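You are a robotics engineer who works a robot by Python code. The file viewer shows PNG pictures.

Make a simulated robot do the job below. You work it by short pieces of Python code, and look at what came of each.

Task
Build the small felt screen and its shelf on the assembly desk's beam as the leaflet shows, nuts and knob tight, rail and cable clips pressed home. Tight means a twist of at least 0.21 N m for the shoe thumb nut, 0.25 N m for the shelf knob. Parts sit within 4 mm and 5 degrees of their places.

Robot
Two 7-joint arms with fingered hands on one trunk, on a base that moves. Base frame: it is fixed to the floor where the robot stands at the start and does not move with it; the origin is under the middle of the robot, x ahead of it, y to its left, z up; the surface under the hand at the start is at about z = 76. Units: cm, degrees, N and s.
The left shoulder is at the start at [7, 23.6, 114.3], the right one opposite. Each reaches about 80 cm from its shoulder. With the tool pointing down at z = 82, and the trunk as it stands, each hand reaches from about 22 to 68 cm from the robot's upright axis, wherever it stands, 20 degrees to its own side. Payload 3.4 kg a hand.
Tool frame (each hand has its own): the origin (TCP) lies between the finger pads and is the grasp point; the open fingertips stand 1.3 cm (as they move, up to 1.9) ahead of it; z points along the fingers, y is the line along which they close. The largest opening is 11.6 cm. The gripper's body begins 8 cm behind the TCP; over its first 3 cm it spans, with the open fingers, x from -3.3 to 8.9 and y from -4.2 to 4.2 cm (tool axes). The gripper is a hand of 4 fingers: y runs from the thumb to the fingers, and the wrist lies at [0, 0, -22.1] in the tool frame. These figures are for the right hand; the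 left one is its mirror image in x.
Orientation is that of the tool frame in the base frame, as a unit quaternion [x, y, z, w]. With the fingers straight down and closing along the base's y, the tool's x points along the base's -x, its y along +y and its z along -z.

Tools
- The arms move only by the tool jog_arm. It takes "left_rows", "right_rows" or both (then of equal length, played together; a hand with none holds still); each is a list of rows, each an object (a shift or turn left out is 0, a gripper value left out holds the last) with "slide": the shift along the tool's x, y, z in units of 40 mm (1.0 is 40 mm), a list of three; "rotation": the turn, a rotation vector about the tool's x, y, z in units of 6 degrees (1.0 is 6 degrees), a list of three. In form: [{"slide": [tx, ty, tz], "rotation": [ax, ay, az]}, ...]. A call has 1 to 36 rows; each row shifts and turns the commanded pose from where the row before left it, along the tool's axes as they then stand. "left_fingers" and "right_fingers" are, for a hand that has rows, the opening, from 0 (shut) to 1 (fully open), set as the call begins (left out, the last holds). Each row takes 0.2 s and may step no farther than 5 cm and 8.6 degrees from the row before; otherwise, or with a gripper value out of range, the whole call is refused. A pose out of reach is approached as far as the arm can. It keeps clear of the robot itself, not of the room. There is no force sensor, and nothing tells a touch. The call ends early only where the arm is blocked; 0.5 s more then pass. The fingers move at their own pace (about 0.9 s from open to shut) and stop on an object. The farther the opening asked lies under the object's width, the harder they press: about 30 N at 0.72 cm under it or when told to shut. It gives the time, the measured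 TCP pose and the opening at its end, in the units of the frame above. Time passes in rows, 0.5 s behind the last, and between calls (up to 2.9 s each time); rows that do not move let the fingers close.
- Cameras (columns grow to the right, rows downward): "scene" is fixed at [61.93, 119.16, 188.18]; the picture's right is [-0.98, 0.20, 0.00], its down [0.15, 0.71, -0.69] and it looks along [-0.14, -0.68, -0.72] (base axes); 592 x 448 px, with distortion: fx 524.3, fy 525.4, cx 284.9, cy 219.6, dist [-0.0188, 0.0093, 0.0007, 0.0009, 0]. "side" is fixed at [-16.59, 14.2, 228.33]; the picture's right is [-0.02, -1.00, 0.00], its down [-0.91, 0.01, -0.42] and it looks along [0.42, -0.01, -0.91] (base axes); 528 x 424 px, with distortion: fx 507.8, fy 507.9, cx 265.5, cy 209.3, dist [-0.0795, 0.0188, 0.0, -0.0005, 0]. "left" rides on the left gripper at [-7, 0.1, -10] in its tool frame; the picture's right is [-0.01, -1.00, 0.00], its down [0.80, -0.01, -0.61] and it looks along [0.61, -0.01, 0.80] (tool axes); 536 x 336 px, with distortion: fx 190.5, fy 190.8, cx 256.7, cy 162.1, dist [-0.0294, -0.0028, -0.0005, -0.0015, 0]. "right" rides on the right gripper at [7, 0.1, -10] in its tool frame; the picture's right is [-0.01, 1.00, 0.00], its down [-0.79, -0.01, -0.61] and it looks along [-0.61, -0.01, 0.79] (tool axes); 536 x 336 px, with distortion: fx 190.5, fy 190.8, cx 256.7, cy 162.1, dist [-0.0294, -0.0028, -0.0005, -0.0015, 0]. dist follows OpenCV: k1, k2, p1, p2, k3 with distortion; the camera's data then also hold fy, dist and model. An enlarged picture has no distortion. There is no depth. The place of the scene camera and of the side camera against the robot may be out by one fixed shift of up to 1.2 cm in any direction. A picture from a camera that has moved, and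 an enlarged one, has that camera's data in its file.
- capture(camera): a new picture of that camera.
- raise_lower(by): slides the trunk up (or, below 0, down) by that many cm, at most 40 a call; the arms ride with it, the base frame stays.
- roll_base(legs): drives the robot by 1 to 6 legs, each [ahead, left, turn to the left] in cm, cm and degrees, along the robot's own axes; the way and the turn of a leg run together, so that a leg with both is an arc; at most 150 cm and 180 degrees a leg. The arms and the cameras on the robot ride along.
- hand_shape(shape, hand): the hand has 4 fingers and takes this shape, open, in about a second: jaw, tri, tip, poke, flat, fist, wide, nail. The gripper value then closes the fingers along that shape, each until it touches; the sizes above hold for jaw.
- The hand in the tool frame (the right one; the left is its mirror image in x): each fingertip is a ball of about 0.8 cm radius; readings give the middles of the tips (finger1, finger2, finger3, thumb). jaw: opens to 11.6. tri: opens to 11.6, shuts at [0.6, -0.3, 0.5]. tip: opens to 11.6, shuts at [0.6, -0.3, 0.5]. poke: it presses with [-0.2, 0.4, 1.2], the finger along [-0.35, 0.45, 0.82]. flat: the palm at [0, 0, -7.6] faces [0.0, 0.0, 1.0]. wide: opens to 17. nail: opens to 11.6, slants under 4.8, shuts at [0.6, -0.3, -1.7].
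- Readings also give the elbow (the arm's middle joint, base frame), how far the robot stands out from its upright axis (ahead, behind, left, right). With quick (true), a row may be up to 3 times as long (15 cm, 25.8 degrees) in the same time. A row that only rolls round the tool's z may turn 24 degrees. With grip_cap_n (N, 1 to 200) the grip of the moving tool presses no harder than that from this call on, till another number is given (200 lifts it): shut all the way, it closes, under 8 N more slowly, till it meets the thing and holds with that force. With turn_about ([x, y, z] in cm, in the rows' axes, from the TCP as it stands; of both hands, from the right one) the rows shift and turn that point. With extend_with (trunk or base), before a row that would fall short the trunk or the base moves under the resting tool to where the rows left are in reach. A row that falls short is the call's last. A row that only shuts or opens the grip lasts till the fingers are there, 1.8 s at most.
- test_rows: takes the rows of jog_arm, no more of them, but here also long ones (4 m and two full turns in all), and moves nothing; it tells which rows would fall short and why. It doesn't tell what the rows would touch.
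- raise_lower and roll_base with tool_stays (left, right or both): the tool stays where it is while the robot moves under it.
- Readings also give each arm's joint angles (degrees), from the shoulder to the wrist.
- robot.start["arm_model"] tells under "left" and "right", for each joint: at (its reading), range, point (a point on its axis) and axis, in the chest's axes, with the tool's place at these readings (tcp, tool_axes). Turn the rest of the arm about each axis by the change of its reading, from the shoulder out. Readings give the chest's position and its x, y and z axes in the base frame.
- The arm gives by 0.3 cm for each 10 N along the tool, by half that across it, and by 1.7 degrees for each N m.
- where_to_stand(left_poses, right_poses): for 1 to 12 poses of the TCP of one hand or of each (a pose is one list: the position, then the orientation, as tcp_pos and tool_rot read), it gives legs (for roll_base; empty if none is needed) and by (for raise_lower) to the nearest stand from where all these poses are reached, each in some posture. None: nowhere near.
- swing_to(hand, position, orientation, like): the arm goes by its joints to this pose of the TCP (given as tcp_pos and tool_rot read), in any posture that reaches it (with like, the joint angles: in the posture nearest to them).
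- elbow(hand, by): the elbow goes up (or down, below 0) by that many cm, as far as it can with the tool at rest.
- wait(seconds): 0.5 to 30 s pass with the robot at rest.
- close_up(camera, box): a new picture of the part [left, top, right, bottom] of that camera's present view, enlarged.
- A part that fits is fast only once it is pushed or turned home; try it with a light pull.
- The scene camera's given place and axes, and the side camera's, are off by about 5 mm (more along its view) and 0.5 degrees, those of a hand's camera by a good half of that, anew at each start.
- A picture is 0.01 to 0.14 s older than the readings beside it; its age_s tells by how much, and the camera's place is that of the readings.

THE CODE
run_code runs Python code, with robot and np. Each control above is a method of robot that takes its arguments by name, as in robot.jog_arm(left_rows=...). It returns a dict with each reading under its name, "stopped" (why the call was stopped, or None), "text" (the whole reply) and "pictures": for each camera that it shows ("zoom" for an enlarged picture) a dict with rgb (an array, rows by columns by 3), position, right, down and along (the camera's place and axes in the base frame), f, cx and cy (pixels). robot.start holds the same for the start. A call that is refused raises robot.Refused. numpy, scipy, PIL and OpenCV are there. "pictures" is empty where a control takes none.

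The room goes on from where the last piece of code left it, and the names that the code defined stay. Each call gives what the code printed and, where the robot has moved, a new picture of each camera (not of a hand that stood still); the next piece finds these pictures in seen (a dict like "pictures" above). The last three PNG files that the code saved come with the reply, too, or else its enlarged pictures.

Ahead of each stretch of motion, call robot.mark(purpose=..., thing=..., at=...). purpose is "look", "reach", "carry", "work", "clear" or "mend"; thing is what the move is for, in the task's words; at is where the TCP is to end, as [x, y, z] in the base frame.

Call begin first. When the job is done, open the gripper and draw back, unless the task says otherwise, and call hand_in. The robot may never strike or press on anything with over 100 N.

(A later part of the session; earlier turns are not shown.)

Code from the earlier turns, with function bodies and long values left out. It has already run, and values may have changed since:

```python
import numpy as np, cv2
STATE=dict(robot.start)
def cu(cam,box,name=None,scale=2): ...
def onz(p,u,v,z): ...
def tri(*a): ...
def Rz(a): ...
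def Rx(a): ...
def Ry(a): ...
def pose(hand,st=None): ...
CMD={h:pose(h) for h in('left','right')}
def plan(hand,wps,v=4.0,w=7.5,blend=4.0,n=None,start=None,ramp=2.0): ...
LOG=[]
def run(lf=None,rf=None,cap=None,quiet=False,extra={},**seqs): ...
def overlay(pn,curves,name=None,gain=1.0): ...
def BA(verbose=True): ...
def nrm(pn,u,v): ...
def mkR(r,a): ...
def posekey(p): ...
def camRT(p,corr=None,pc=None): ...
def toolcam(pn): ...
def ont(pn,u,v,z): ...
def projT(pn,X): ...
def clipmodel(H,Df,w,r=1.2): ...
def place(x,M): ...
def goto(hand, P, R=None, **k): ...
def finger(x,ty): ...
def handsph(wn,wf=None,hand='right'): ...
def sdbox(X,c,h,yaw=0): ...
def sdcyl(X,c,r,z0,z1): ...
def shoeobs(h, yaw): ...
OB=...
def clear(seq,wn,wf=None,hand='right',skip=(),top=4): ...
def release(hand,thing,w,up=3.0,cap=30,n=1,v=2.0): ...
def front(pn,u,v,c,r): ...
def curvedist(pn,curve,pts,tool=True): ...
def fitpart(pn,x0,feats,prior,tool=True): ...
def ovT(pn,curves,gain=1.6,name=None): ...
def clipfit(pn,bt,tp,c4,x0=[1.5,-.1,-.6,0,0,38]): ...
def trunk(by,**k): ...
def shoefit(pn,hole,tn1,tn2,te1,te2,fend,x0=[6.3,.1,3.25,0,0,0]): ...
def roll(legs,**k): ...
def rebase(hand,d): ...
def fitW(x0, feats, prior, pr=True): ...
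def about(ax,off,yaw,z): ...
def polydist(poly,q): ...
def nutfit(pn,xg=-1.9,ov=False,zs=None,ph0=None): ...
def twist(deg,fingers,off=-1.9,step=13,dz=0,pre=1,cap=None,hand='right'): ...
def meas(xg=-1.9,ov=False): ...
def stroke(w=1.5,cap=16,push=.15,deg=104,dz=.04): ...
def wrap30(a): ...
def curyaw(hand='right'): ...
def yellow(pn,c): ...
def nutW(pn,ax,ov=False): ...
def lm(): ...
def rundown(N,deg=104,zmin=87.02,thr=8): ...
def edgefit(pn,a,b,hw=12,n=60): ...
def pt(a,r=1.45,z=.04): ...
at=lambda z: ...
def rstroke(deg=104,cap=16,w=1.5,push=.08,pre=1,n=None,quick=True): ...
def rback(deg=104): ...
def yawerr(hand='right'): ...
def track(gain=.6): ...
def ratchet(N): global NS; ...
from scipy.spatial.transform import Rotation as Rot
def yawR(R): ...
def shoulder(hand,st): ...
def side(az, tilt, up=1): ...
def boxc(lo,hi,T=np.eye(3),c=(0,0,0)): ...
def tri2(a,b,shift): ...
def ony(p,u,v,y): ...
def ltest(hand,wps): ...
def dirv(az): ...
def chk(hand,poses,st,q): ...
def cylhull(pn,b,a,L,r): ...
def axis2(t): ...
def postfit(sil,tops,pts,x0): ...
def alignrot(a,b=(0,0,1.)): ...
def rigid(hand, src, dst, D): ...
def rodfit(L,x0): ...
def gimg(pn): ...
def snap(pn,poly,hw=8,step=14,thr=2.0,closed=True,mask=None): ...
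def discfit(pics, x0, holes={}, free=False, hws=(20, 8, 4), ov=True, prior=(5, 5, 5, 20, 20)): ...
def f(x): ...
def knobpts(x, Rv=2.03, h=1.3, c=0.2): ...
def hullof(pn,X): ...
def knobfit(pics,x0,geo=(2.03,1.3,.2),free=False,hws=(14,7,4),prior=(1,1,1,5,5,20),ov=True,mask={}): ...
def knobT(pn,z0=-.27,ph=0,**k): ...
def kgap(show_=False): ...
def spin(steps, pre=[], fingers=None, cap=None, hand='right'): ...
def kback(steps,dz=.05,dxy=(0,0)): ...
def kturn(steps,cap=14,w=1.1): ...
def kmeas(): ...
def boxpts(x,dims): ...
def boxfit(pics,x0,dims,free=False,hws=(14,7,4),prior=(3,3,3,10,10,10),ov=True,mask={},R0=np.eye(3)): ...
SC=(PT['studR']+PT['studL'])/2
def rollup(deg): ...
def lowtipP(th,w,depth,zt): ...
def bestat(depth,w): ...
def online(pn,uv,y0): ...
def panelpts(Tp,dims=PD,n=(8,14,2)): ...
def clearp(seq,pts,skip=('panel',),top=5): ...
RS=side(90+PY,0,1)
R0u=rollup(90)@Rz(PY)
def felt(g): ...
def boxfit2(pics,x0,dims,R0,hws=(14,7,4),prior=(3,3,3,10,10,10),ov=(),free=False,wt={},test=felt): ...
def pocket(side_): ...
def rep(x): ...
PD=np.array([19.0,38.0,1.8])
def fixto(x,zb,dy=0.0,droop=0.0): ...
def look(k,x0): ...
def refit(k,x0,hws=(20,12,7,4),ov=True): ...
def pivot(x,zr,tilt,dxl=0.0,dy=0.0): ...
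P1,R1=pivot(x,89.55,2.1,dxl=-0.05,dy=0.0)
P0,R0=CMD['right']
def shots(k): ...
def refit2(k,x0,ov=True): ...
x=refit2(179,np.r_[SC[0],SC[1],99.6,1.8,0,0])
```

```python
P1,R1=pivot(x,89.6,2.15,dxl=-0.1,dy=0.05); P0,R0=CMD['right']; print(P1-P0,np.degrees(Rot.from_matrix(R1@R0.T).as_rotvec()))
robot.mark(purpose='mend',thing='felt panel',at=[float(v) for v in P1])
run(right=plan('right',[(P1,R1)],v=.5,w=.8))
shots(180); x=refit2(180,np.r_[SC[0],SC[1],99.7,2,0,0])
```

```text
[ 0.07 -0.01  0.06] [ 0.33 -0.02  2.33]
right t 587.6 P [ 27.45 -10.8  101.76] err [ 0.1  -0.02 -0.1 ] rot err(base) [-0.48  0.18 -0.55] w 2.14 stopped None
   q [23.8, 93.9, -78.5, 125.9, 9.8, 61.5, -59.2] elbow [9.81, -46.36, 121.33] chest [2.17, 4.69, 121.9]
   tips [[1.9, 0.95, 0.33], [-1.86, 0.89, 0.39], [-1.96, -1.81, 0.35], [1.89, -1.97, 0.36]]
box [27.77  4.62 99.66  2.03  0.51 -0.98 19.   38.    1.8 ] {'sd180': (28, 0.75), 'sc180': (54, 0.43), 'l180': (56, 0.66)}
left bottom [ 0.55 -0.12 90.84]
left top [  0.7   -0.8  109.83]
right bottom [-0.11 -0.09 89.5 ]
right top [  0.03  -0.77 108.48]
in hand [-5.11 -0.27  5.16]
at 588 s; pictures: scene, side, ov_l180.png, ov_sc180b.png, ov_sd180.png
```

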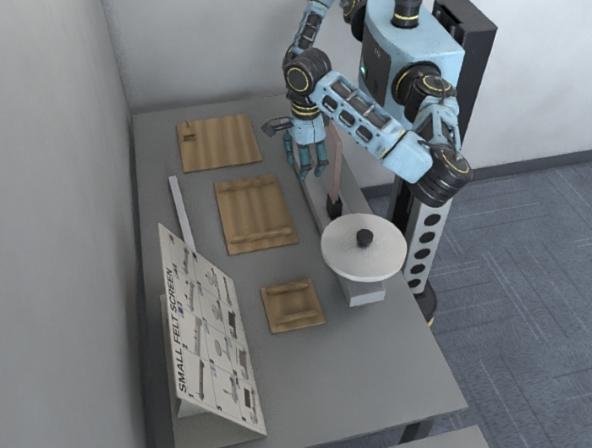

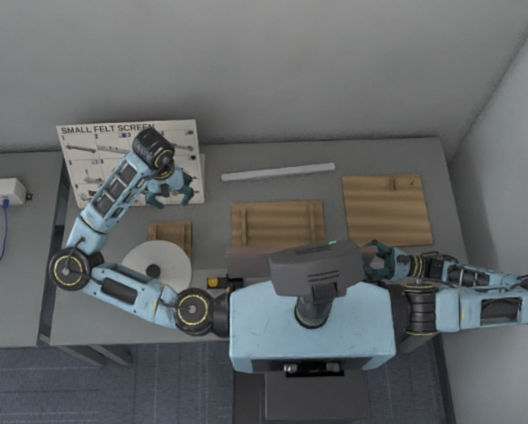

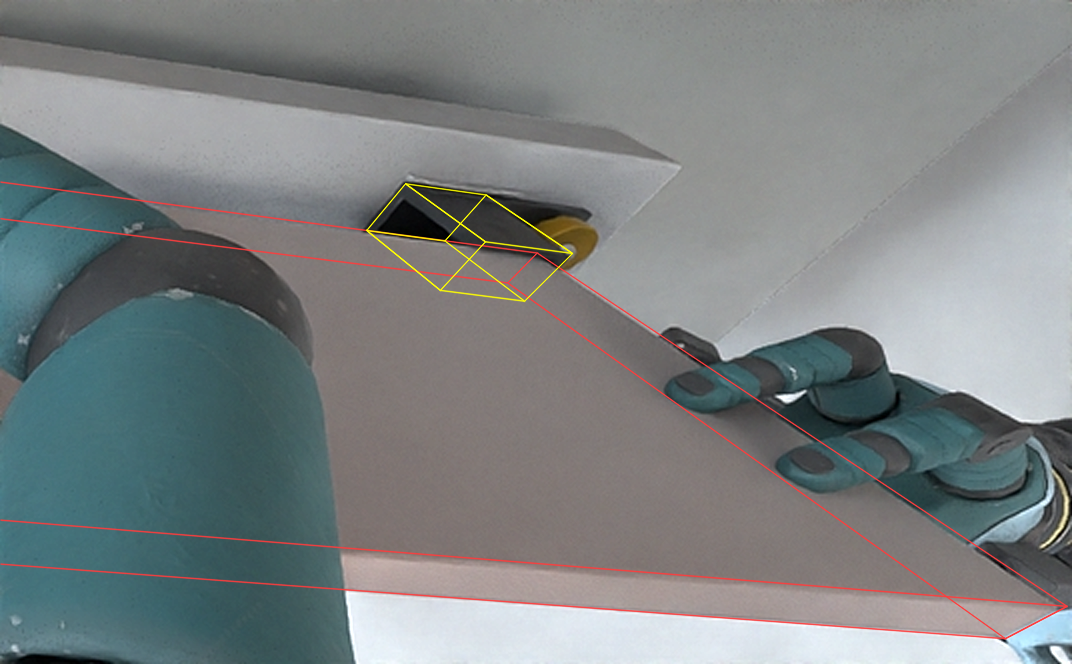

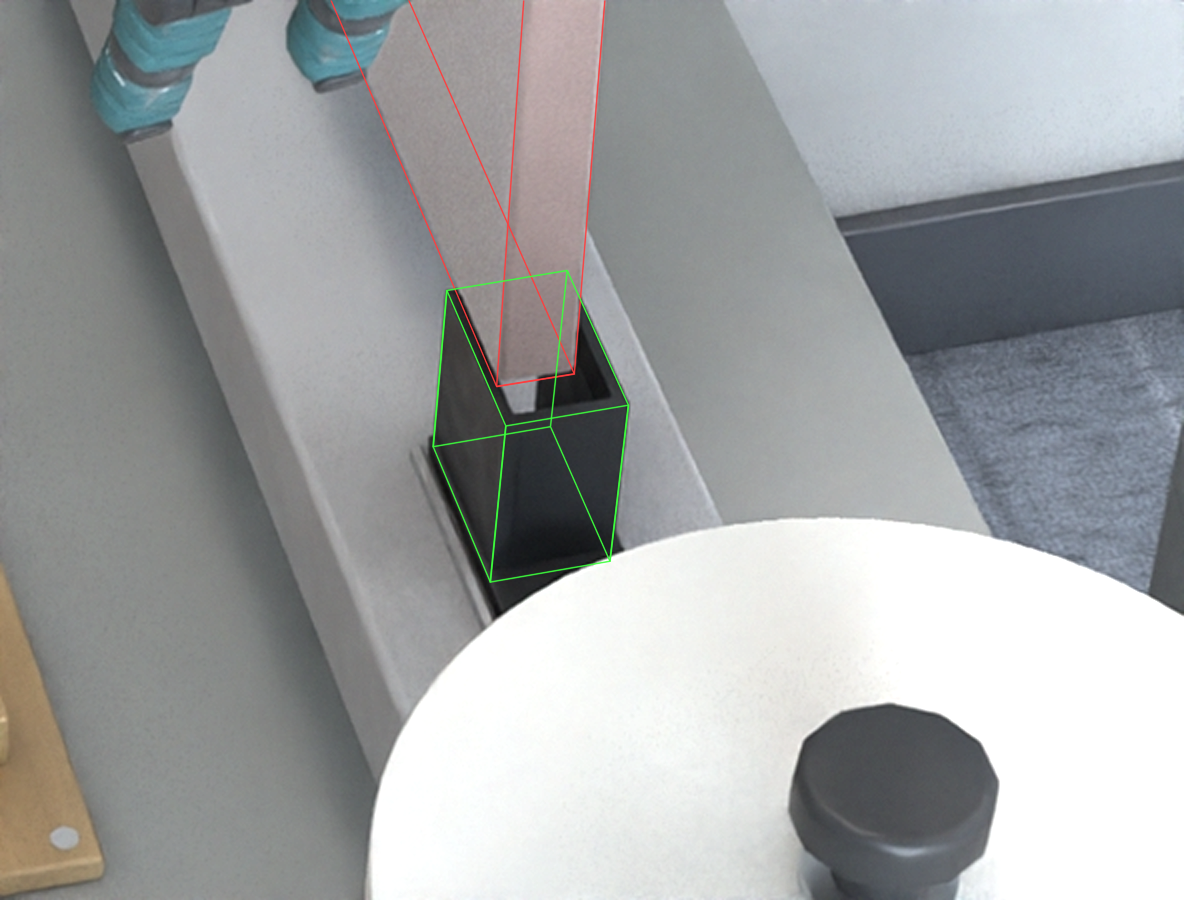

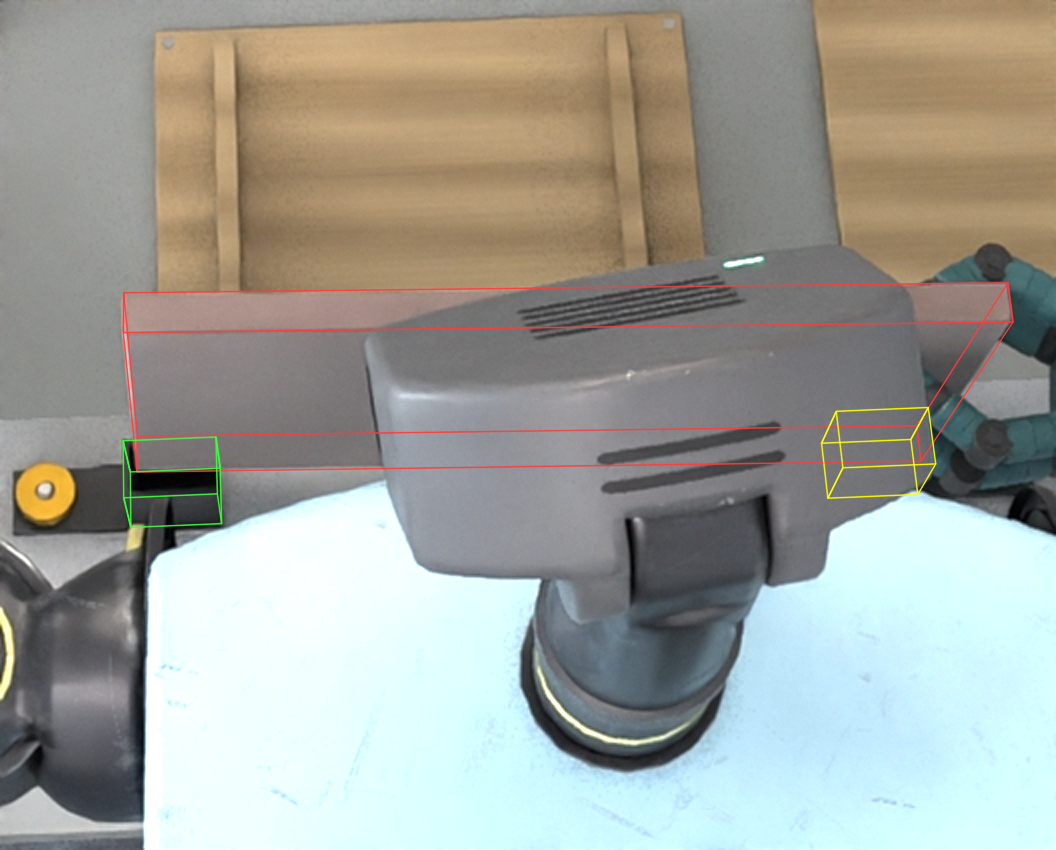

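```python
Rerr=Rot.from_rotvec(np.radians(x[3:6])).as_matrix(); src=x[:3]+Rerr@R0u@[-9.5,-17,0]
def st_(yaw,pitch,dz=0,dy=0.08): return rigid('right',src,src+[0,dy,dz],Rz(yaw)@Rx(pitch)@Ry(-0.3))
seq=[st_(.5,0),st_(1.1,0),st_(1.45,-.2),st_(1.6,-.7),st_(1.8,-1.3),st_(2.0,-1.9,-.1),st_(2.2,-2.4,-.3)]
robot.mark(purpose='mend',thing='felt panel',at=[float(v) for v in seq[-1][0]])
run(right=seq)
shots(181); x=refit2(181,np.r_[SC[0],SC[1],98.7,-0.2,0,0])
```

```text
right t 589.4 P [ 27.27 -10.24 101.37] err [ 0.05 -0.03 -0.13] rot err(base) [-0.15 -0.02 -0.6 ] w 2.09 stopped None
   q [24.4, 93.3, -77.3, 126.2, 6.5, 59.9, -56.2] elbow [10.27, -46.32, 121.37] chest [2.16, 4.68, 121.9]
   tips [[1.94, 0.86, 0.41], [-1.86, 0.89, 0.39], [-1.96, -1.81, 0.35], [1.87, -1.96, 0.27]]
box [27.41  5.12 98.72 -0.51 -0.29 -0.25 19.   38.    1.8 ] {'sd181': (24, 0.53), 'sc181': (49, 0.35), 'l181': (61, 0.67)}
left bottom [ 0.09 -0.03 89.05]
left top [ -0.     0.15 108.05]
right bottom [-0.09 -0.02 89.39]
right top [ -0.18   0.15 108.39]
in hand [-5.62 -0.5   3.69]
at 589 s; pictures: scene, right, side, ov_l181.png, ov_sc181b.png, ov_sd181.png
```

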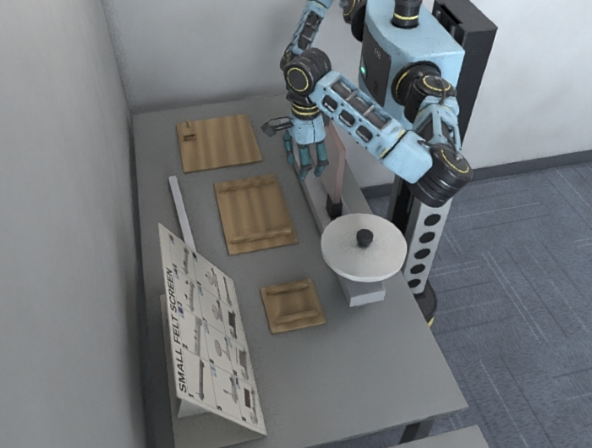

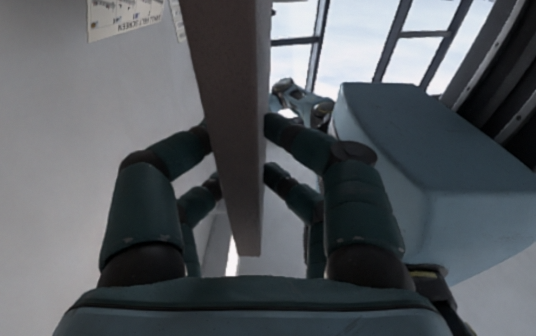

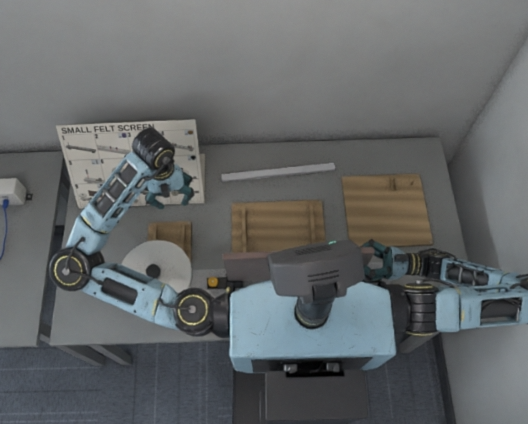

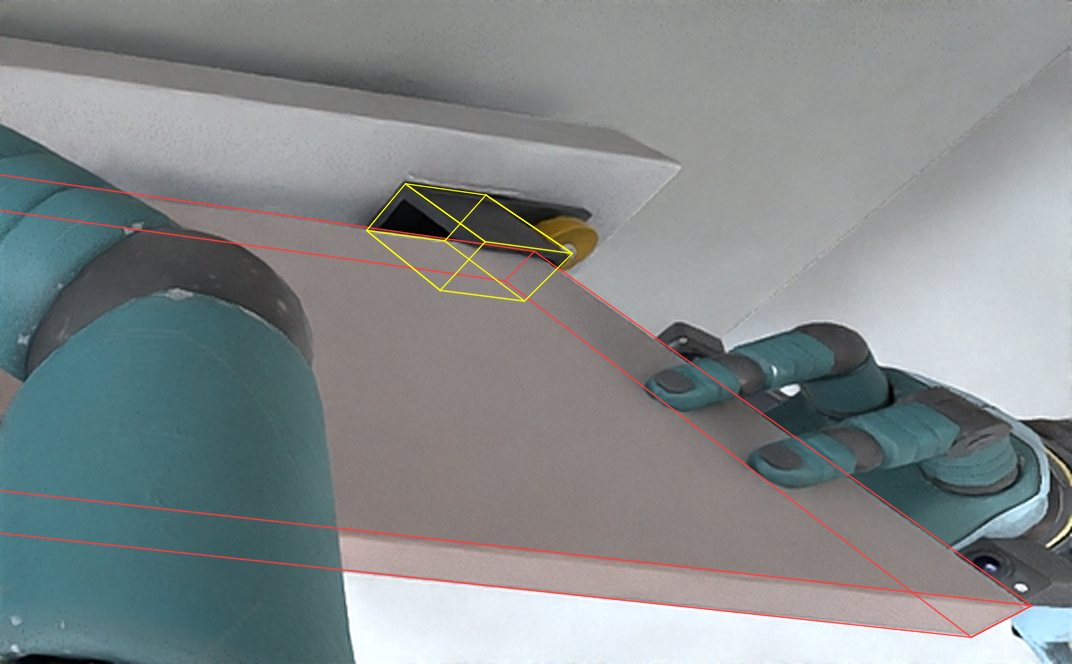

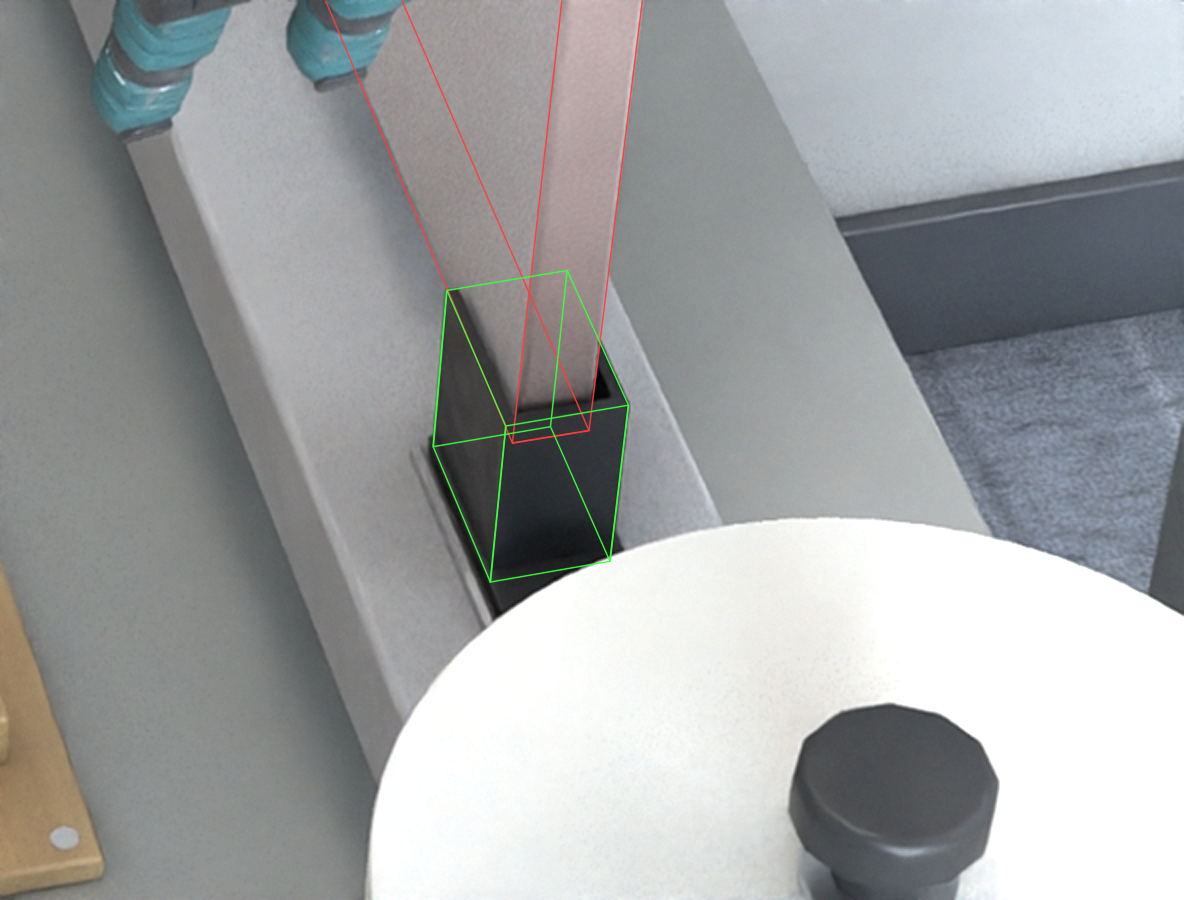

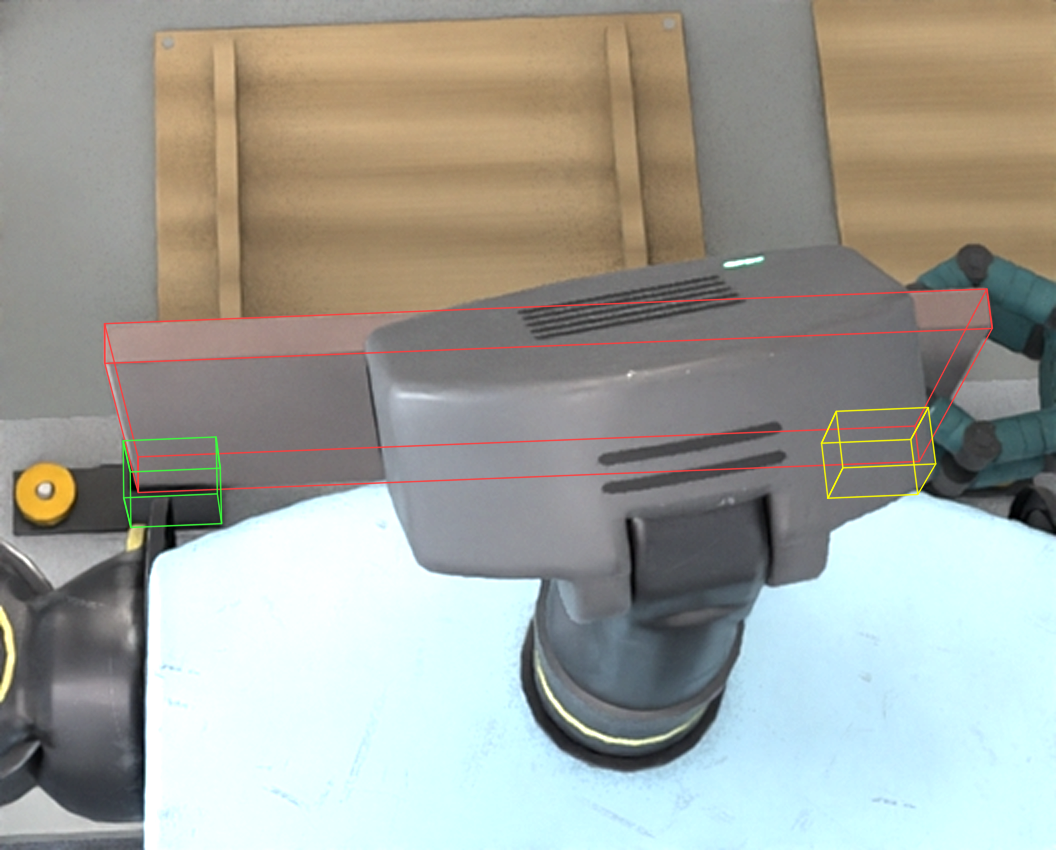

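```python
P0,R0=CMD['right']
for dz,pt in[(2,0),(3,0),(3.5,0),(3.5,-2),(3.9,-2),(3.9,-4),(3.9,-6)]:
    print(dz,pt,clear([(P0-[0,0,dz],Rx(pt)@R0)],2.0,skip=('panel',)))
for k in('nut2','studR'): print(k,OB[k](np.array([[28.11,-18.53,95.]])),OB[k](np.array([[28.11,-28.53,86.5]])))
```

```text
2 0 [('nut2', 1.82), ('studR', 2.08), ('sh2', 3.42), ('beam', 3.97)]
3 0 [('nut2', 0.82), ('studR', 1.25), ('sh2', 2.42), ('beam', 2.97)]
3.5 0 [('nut2', 0.32), ('studR', 0.89), ('sh2', 1.92), ('beam', 2.47)]
3.5 -2 [('nut2', 0.69), ('studR', 1.32), ('sh2', 2.3), ('beam', 2.84)]
3.9 -2 [('nut2', 0.29), ('studR', 1.05), ('sh2', 1.9), ('beam', 2.44)]
3.9 -4 [('nut2', 0.66), ('studR', 1.49), ('sh2', 2.31), ('beam', 2.81)]
3.9 -6 [('nut2', 1.04), ('studR', 1.93), ('sh2', 2.73), ('beam', 3.19)]
nut2 [7.8] [8.53]
studR [7.55] [9.6]
at 589 s; pictures: none, as the robot has not moved
```

```python
P0,R0=CMD['right']
seq=[(P0+[0.04,dy,-dz],Rx(pt)@R0) for dz,pt,dy in[(.3,0,0),(.9,0,0),(1.6,0,0),(2.3,-.2,.04),(2.85,-.7,.1),(3.25,-1.5,.1),(3.55,-2.5,.05),(3.8,-3.5,0),(4.0,-4.2,-.05)]]
print(clear(seq,2.0,skip=('panel',)))
robot.mark(purpose='carry',thing='felt panel',at=[float(v) for v in seq[-1][0]])
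run(right=seq)
shots(182); x=refit2(182,np.r_[SC[0],SC[1],95.1,0,0,0])
```

```text
[('nut2', 0.6), ('studR', 1.32), ('sh2', 2.26), ('beam', 2.75)]
right t 591.6 P [ 27.26 -10.28  97.8 ] err [ 0.   -0.02  0.3 ] rot err(base) [ 1.17 -0.34 -0.02] w 1.98 stopped None
   q [23.0, 88.9, -78.0, 121.2, 2.9, 58.5, -56.7] elbow [10.93, -46.3, 119.3] chest [2.11, 4.67, 122.02]
   tips [[1.94, 0.86, 0.41], [-1.86, 0.89, 0.39], [-1.96, -1.81, 0.35], [1.91, -1.76, 0.31]]
box [27.41  5.2  95.19 -0.06 -0.21 -0.21 19.   38.    1.8 ] {'sd182': (26, 0.31), 'sc182': (47, 1.13), 'l182': (47, 0.49)}
left bottom [ 0.06  0.13 85.67]
left top [ -0.01   0.15 104.67]
right bottom [-0.09  0.13 85.71]
right top [ -0.16   0.15 104.71]
in hand [-2.3  -0.06  3.17]
at 592 s; pictures: scene, right, side, ov_l182.png, ov_sc182b.png, ov_sd182.png
```

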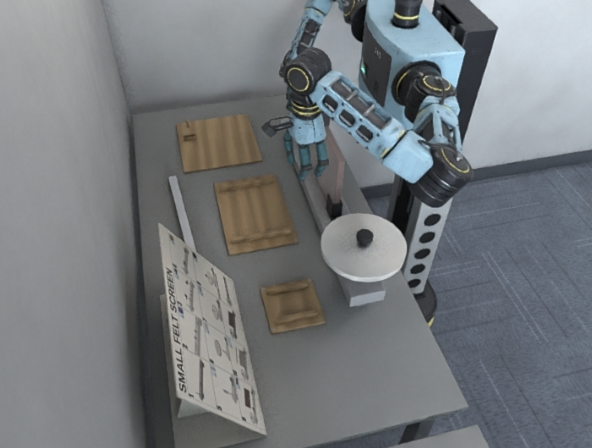

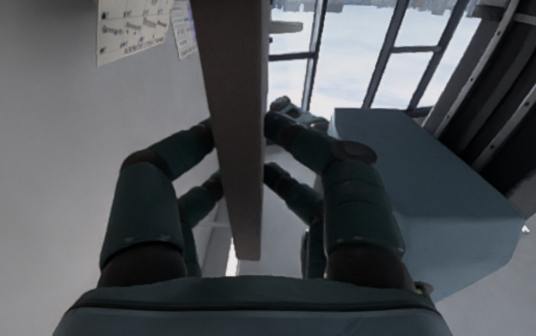

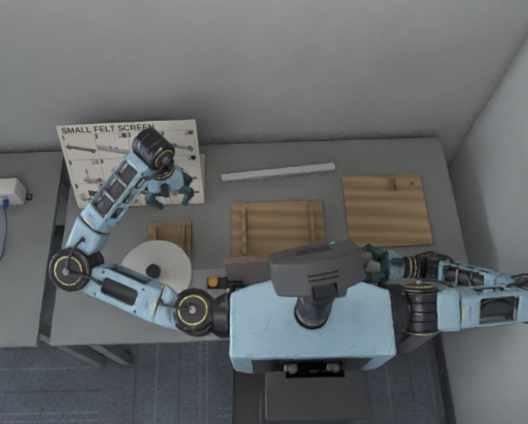

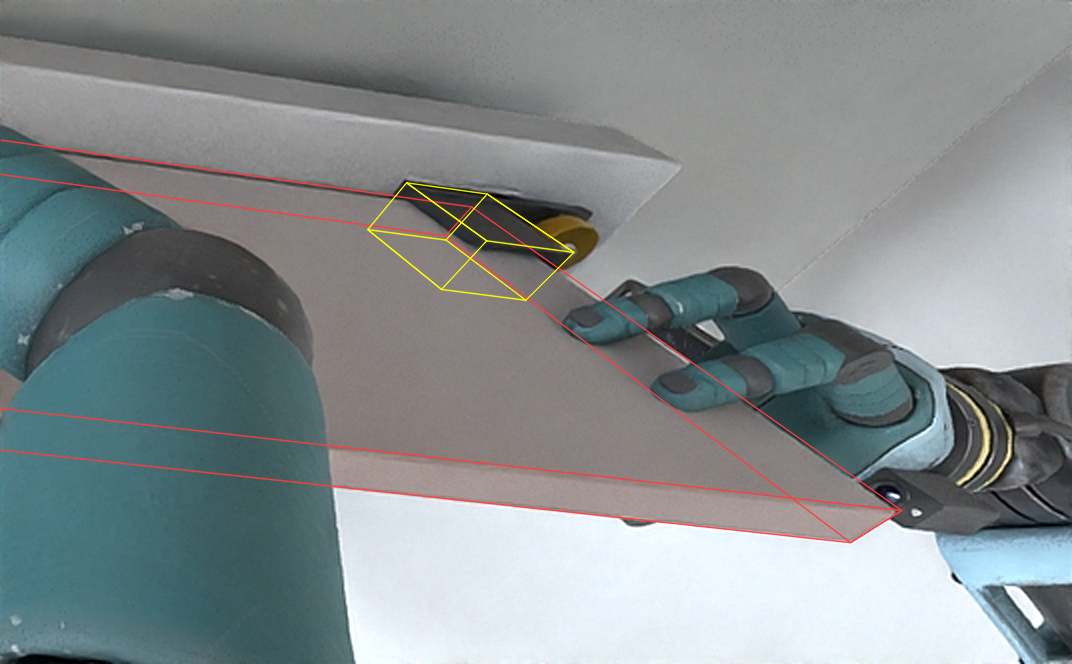

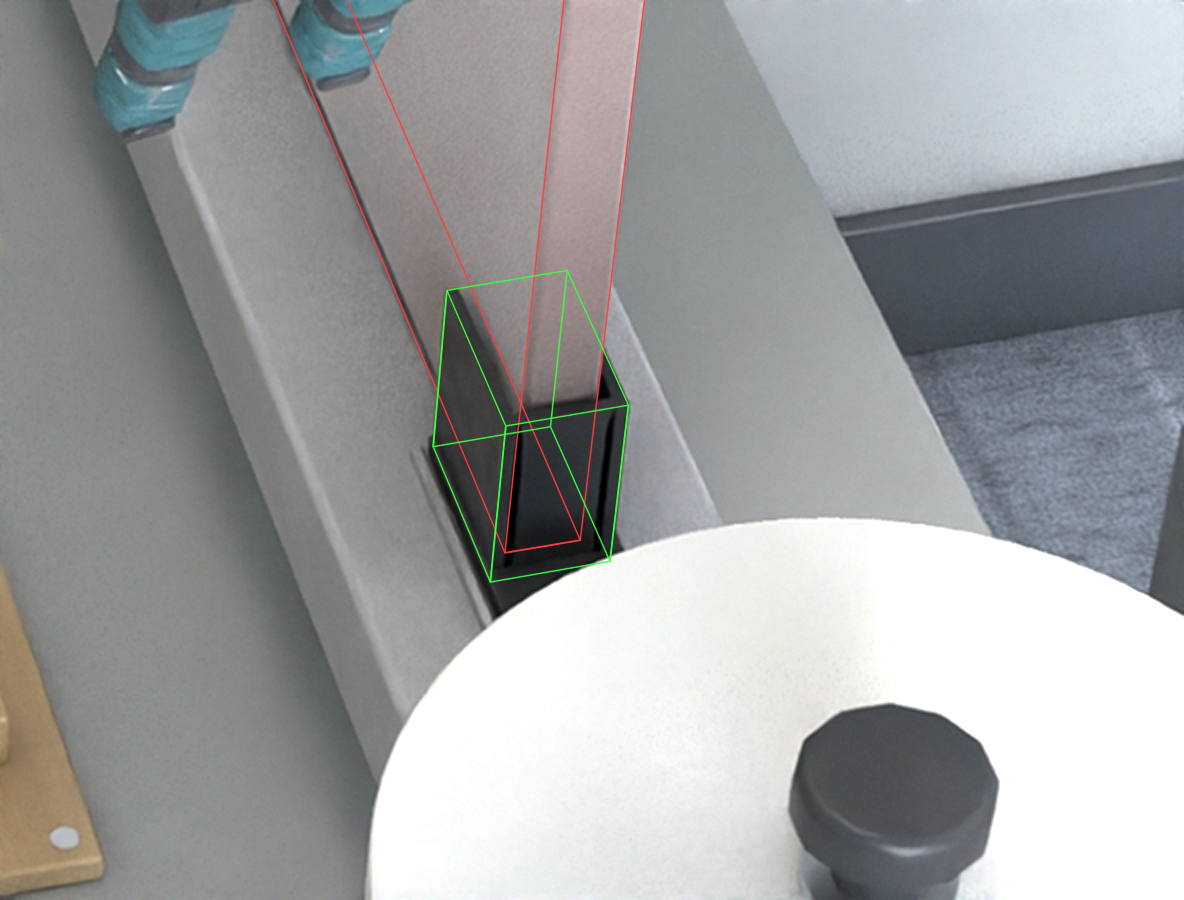

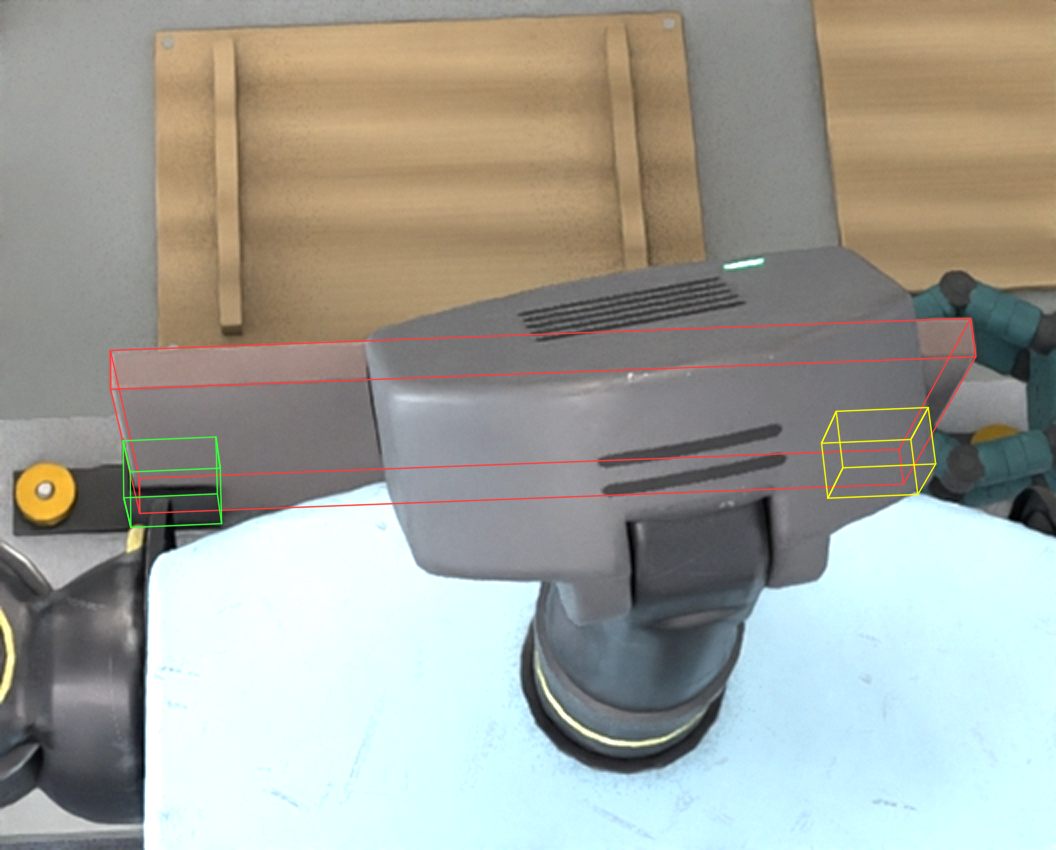

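```python
import os,glob
print(sorted(os.path.basename(f) for f in glob.glob('*.png'))[:400])
cu('side',[212,130,344,215],'sdrail')
cu('scene',[130,165,250,270],'scrail')
print(STATE['stands out'],STATE['robot x, y, heading'])
```

```text
['a.png', 'b.png', 'c.png', 'c0_beamL.png', 'c0_beamR.png', 'c0_disc.png', 'c0_hand.png', 'c0_panel.png', 'c0_tray.png', 'c10.png', 'c106.png', 'c107.png', 'c108.png', 'c109.png', 'c110.png', 'c112.png', 'c112b.png', 'c113b.png', 'c114b.png', 'c115b.png', 'c116.png', 'c116a.png', 'c117.png', 'c119.png', 'c120.png', 'c121.png', 'c122.png', 'c123.png', 'c123b.png', 'c124.png', 'c125.png', 'c126.png', 'c127.png', 'c128.png', 'c129.png', 'c130.png', 'c132.png', 'c133.png', 'c134.png', 'c135.png', 'c140.png', 'c160.png', 'c160L.png', 'c160R.png', 'c161.png', 'c162.png', 'c1_room.png', 'c1_tray.png', 'c77.png', 'cmp.png', 'l0_beamL.png', 'l0_beamM.png', 'l0_beamR.png', 'l0_hand.png', 'l0_panel.png', 'l0_tray.png', 'l112.png', 'l116.png', 'l116a.png', 'l116b.png', 'l117.png', 'l118.png', 'l119.png', 'l120.png', 'l121.png', 'l123.png', 'l124.png', 'l125.png', 'l136.png', 'l137.png', 'l138.png', 'l139.png', 'l142.png', 'l143.png', 'l144.png', 'l145.png', 'l146.png', 'l147.png', 'l148.png', 'l149.png', 'l150.png', 'l151.png', 'l152.png', 'l153.png', 'l153b.png', 'l154.png', 'l155.png', 'l155b.png', 'l156.png', 'l157.png', 'l158.png', 'l159.png', 'l161.png', 'l174.png', 'l175.png', 'l175b.png', 'l176.png', 'l177.png', 'l178.png', 'l179.png', 'l180.png', 'l181.png', 'l182.png', 'l1_beam.png', 'l30.png', 'l30b.png', 'l31.png', 'l32.png', 'l33.png', 'l34.png', 'l35.png', 'l36.png', 'l43.png', 'l47.png', 'l58.png', 'l59.png', 'l6.png', 'l60.png', 'l61.png', 'l63.png', 'l65.png', 'l67.png', 'l69.png', 'l74.png', 'l77.png', 'leaf.png', 'lf_a.png', 'lf_b.png',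 'lf_c.png', 'ov_c116.png', 'ov_c127.png', 'ov_c140.png', 'ov_c160.png', 'ov_c1_tray.png', 'ov_l116.png', 'ov_l117.png', 'ov_l142.png', 'ov_l143.png', 'ov_l174.png', 'ov_l175b.png', 'ov_l176.png', 'ov_l177.png', 'ov_l178.png', 'ov_l179.png', 'ov_l180.png', 'ov_l181.png', 'ov_l182.png', 'ov_l30.png', 'ov_l31.png', 'ov_l47.png', 'ov_l58.png', 'ov_l77.png', 'ov_r108.png', 'ov_r109.png', 'ov_r10_a.png', 'ov_r110.png', 'ov_r116.png', 'ov_r128.png', 'ov_r12_a.png', 'ov_r140.png', 'ov_r141.png', 'ov_r162.png', 'ov_r162w.png', 'ov_r1_c.png', 'ov_r1_f.png', 'ov_r27_a.png', 'ov_r30_a.png', 'ov_r36_a.png', 'ov_r38_a.png', 'ov_r3_a.png', 'ov_r4_a.png', 'ov_r74.png', 'ov_r75_a.png', 'ov_room_b.png', 'ov_s0_panel.png', 'ov_s77.png', 'ov_sc173.png', 'ov_sc174b.png', 'ov_sc175b.png', 'ov_sc176b.png', 'ov_sc177b.png', 'ov_sc178b.png', 'ov_sc179b.png', 'ov_sc180b.png', 'ov_sc181b.png', 'ov_sc182b.png', 'ov_sd173.png', 'ov_sd174.png', 'ov_sd175b.png', 'ov_sd176.png', 'ov_sd177.png', 'ov_sd178.png', 'ov_sd179.png', 'ov_sd180.png', 'ov_sd181.png', 'ov_sd182.png', 'r0_beamM.png', 'r0_beamR.png', 'r0_panel.png', 'r0_tray.png', 'r100.png', 'r101.png', 'r102.png', 'r103.png', 'r104.png', 'r105.png', 'r106.png', 'r108.png', 'r108b.png', 'r108c.png', 'r109.png', 'r10_a.png', 'r110.png', 'r111.png', 'r112.png', 'r112b.png', 'r113.png', 'r113b.png', 'r114.png', 'r115.png', 'r116.png', 'r11_a.png', 'r122.png', 'r122w.png', 'r123.png', 'r123w.png', 'r124.png', 'r125.png', 'r127.png', 'r127b.png', 'r128.png', 'r129.png', 'r12_a.png', 'r130.png', 'r131.png', 'r132.png', 'r133.png', 'r134.png', 'r135.png', 'r136.png', 'r137.png', 'r138.png', 'r13_a.png', 'r140.png', 'r141.png', 'r142.png', 'r143.png', 'r147.png', 'r148.png', 'r149.png', 'r14_a.png', 'r150.png', 'r151.png', 'r152.png', 'r153.png', 'r154.png',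 'r155.png', 'r156.png', 'r157.png', 'r158.png', 'r159.png', 'r15_a.png', 'r162.png', 'r162w.png', 'r16_a.png', 'r170.png', 'r171.png', 'r172.png', 'r173.png', 'r17_a.png', 'r17_b.png', 'r18_a.png', 'r19_a.png', 'r1_a.png', 'r1_b.png', 'r1_c.png', 'r1_f.png', 'r20_a.png', 'r20_b.png', 'r21_a.png', 'r21_b.png', 'r22_a.png', 'r23_a.png', 'r24_a.png', 'r25_a.png', 'r25_b.png', 'r26_a.png', 'r26_b.png', 'r27_a.png', 'r28_a.png', 'r29_a.png', 'r2_a.png', 'r2_b.png', 'r30_a.png', 'r31_a.png', 'r32_a.png', 'r33_a.png', 'r34_a.png', 'r35_a.png', 'r36_a.png', 'r37_a.png', 'r38_a.png', 'r3_a.png', 'r41.png', 'r42.png', 'r43.png', 'r44.png', 'r45.png', 'r46.png', 'r47.png', 'r48.png', 'r49.png', 'r4_a.png', 'r50.png', 'r51.png', 'r52.png', 'r53.png', 'r54.png', 'r55.png', 'r56.png', 'r57.png', 'r58.png', 'r59.png', 'r5_a.png', 'r5_b.png', 'r60.png', 'r61.png', 'r62.png', 'r63.png', 'r64.png', 'r65.png', 'r66.png', 'r67.png', 'r68.png', 'r69.png', 'r6_a.png', 'r6_b.png', 'r70.png', 'r71.png', 'r72.png', 'r73.png', 'r74.png', 'r75.png', 'r75_a.png', 'r76.png', 'r76_a.png', 'r77.png', 'r77_a.png', 'r78.png', 'r78_a.png', 'r79.png', 'r79_a.png', 'r7_a.png', 'r7_b.png', 'r80.png', 'r81.png', 'r82.png', 'r83.png', 'r84.png', 'r85.png', 'r86.png', 'r87.png', 'r88.png', 'r89.png', 'r8_a.png', 'r8_b.png', 'r90.png', 'r91.png', 'r92.png', 'r93.png', 'r94.png', 'r95.png', 'r96.png', 'r97.png', 'r98.png', 'r99.png', 'r9_a.png', 'room_b.png', 's0_beamL.png', 's0_hand.png', 's0_panel.png', 's0_rail.png', 's0_tray.png', 's112.png', 's1_tray.png', 's77.png', 'sc170.png', 'sc171.png', 'sc172.png', 'sc173.png', 'sc174.png', 'sc174b.png', 'sc175.png', 'sc175b.png', 'sc176.png', 'sc176b.png', 'sc177.png', 'sc177b.png', 'sc178.png', 'sc178b.png']
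[47.1, 26.3, 56.2, 57.2] [1.98, 4.7, -0.1]
at 592 s; pictures: sdrail.png, scrail.png
```

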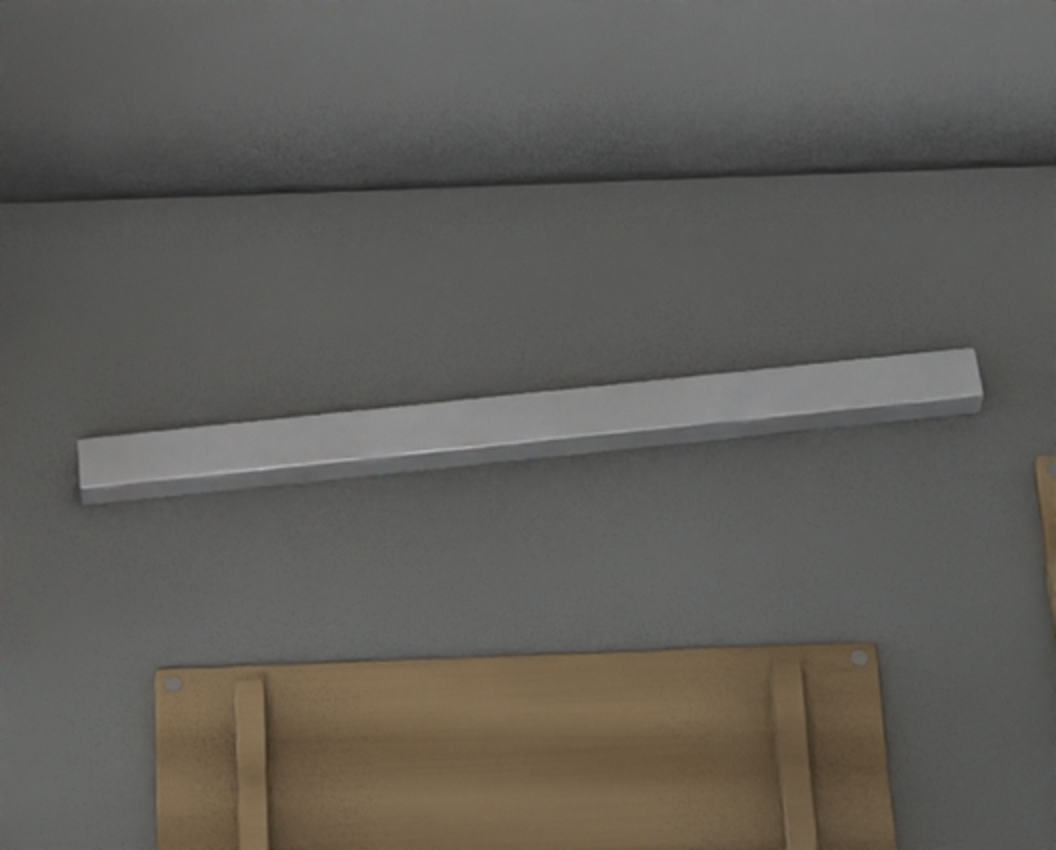

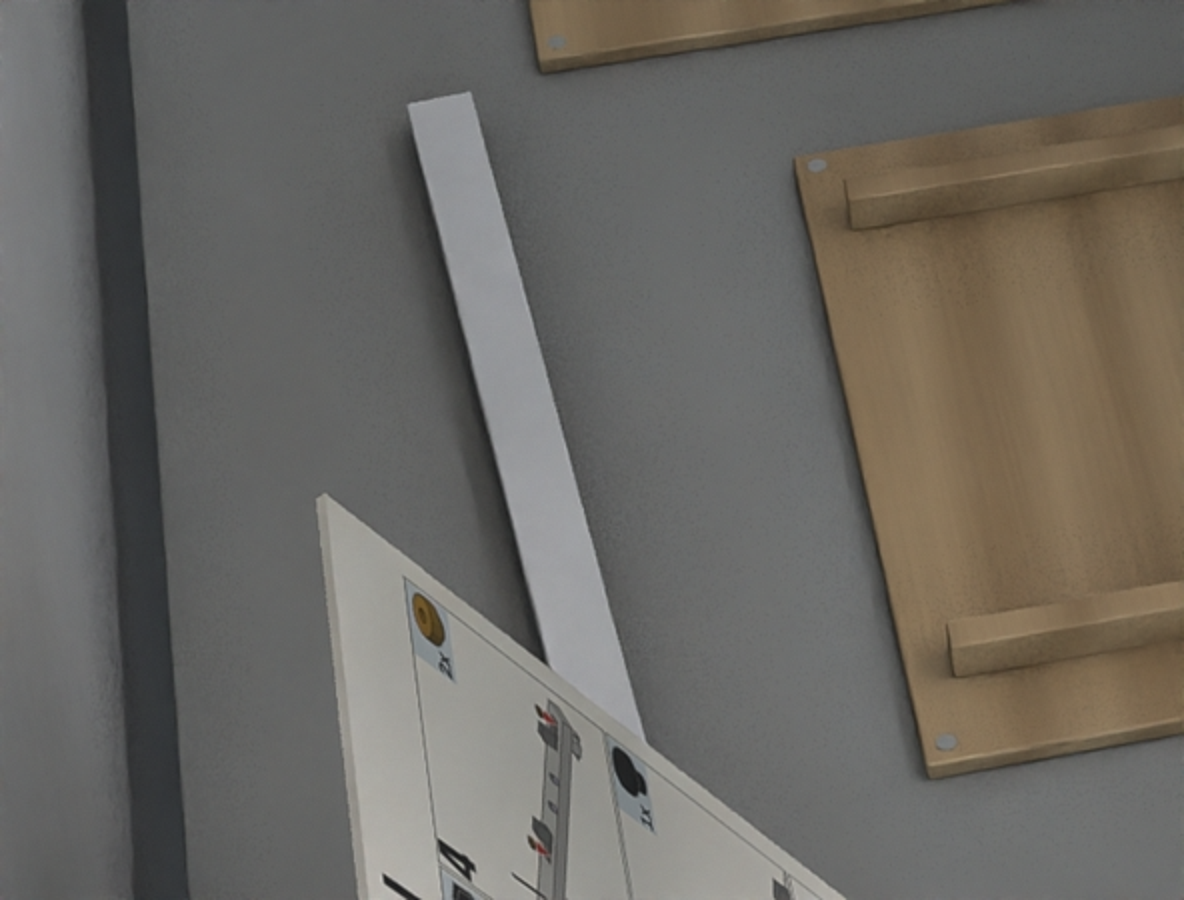

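```python
print(os.getcwd())
A=tri(('sdrail',974,348),('scrail',409,103)); B=tri(('sdrail',982,396),('scrail',471,92)); print(A,B,np.linalg.norm(A-B))
z=(A[2]+B[2])/2
C=onz('sdrail',78,440,z); Dd=onz('sdrail',80,487,z); print(C,Dd, onz('sdrail',82,505,76.0))
c0=(A+B+C+Dd)/4; c0[2]=(z+76)/2
yaw0=np.degrees(np.arctan2(-(C-A)[0],(C-A)[1])); print(c0,yaw0,np.linalg.norm(C-A))
xr=boxfit(['sdrail','scrail','r170'],np.r_[c0,0,0,yaw0],[2.5,38,z-76],free=True,hws=(8,5,4),prior=(3,3,3,.1,.1,10),mask={'scrail':lambda p:p[1]<640,'r170':lambda p:p[0]<555 and p[1]>365})
```

```text
/workdir/runs/start0
[ 71.29 -10.56  77.49] [ 68.99 -10.76  77.43] 2.3062276722769988
[67.4  27.72 77.46] [65.13 27.58 77.46] [65.06 27.61 76.  ]
[68.2   8.49 76.73] 5.811172062313081 38.4775170910217
box [68.23  8.51 76.74 -0.03 -0.    5.86  2.34 38.54  1.49] {'sdrail': (161, 0.17), 'scrail': (99, 0.12), 'r170': (26, 0.8)}
at 592 s; pictures: ov_sdrail.png, ov_scrail.png, ov_r170.png
```

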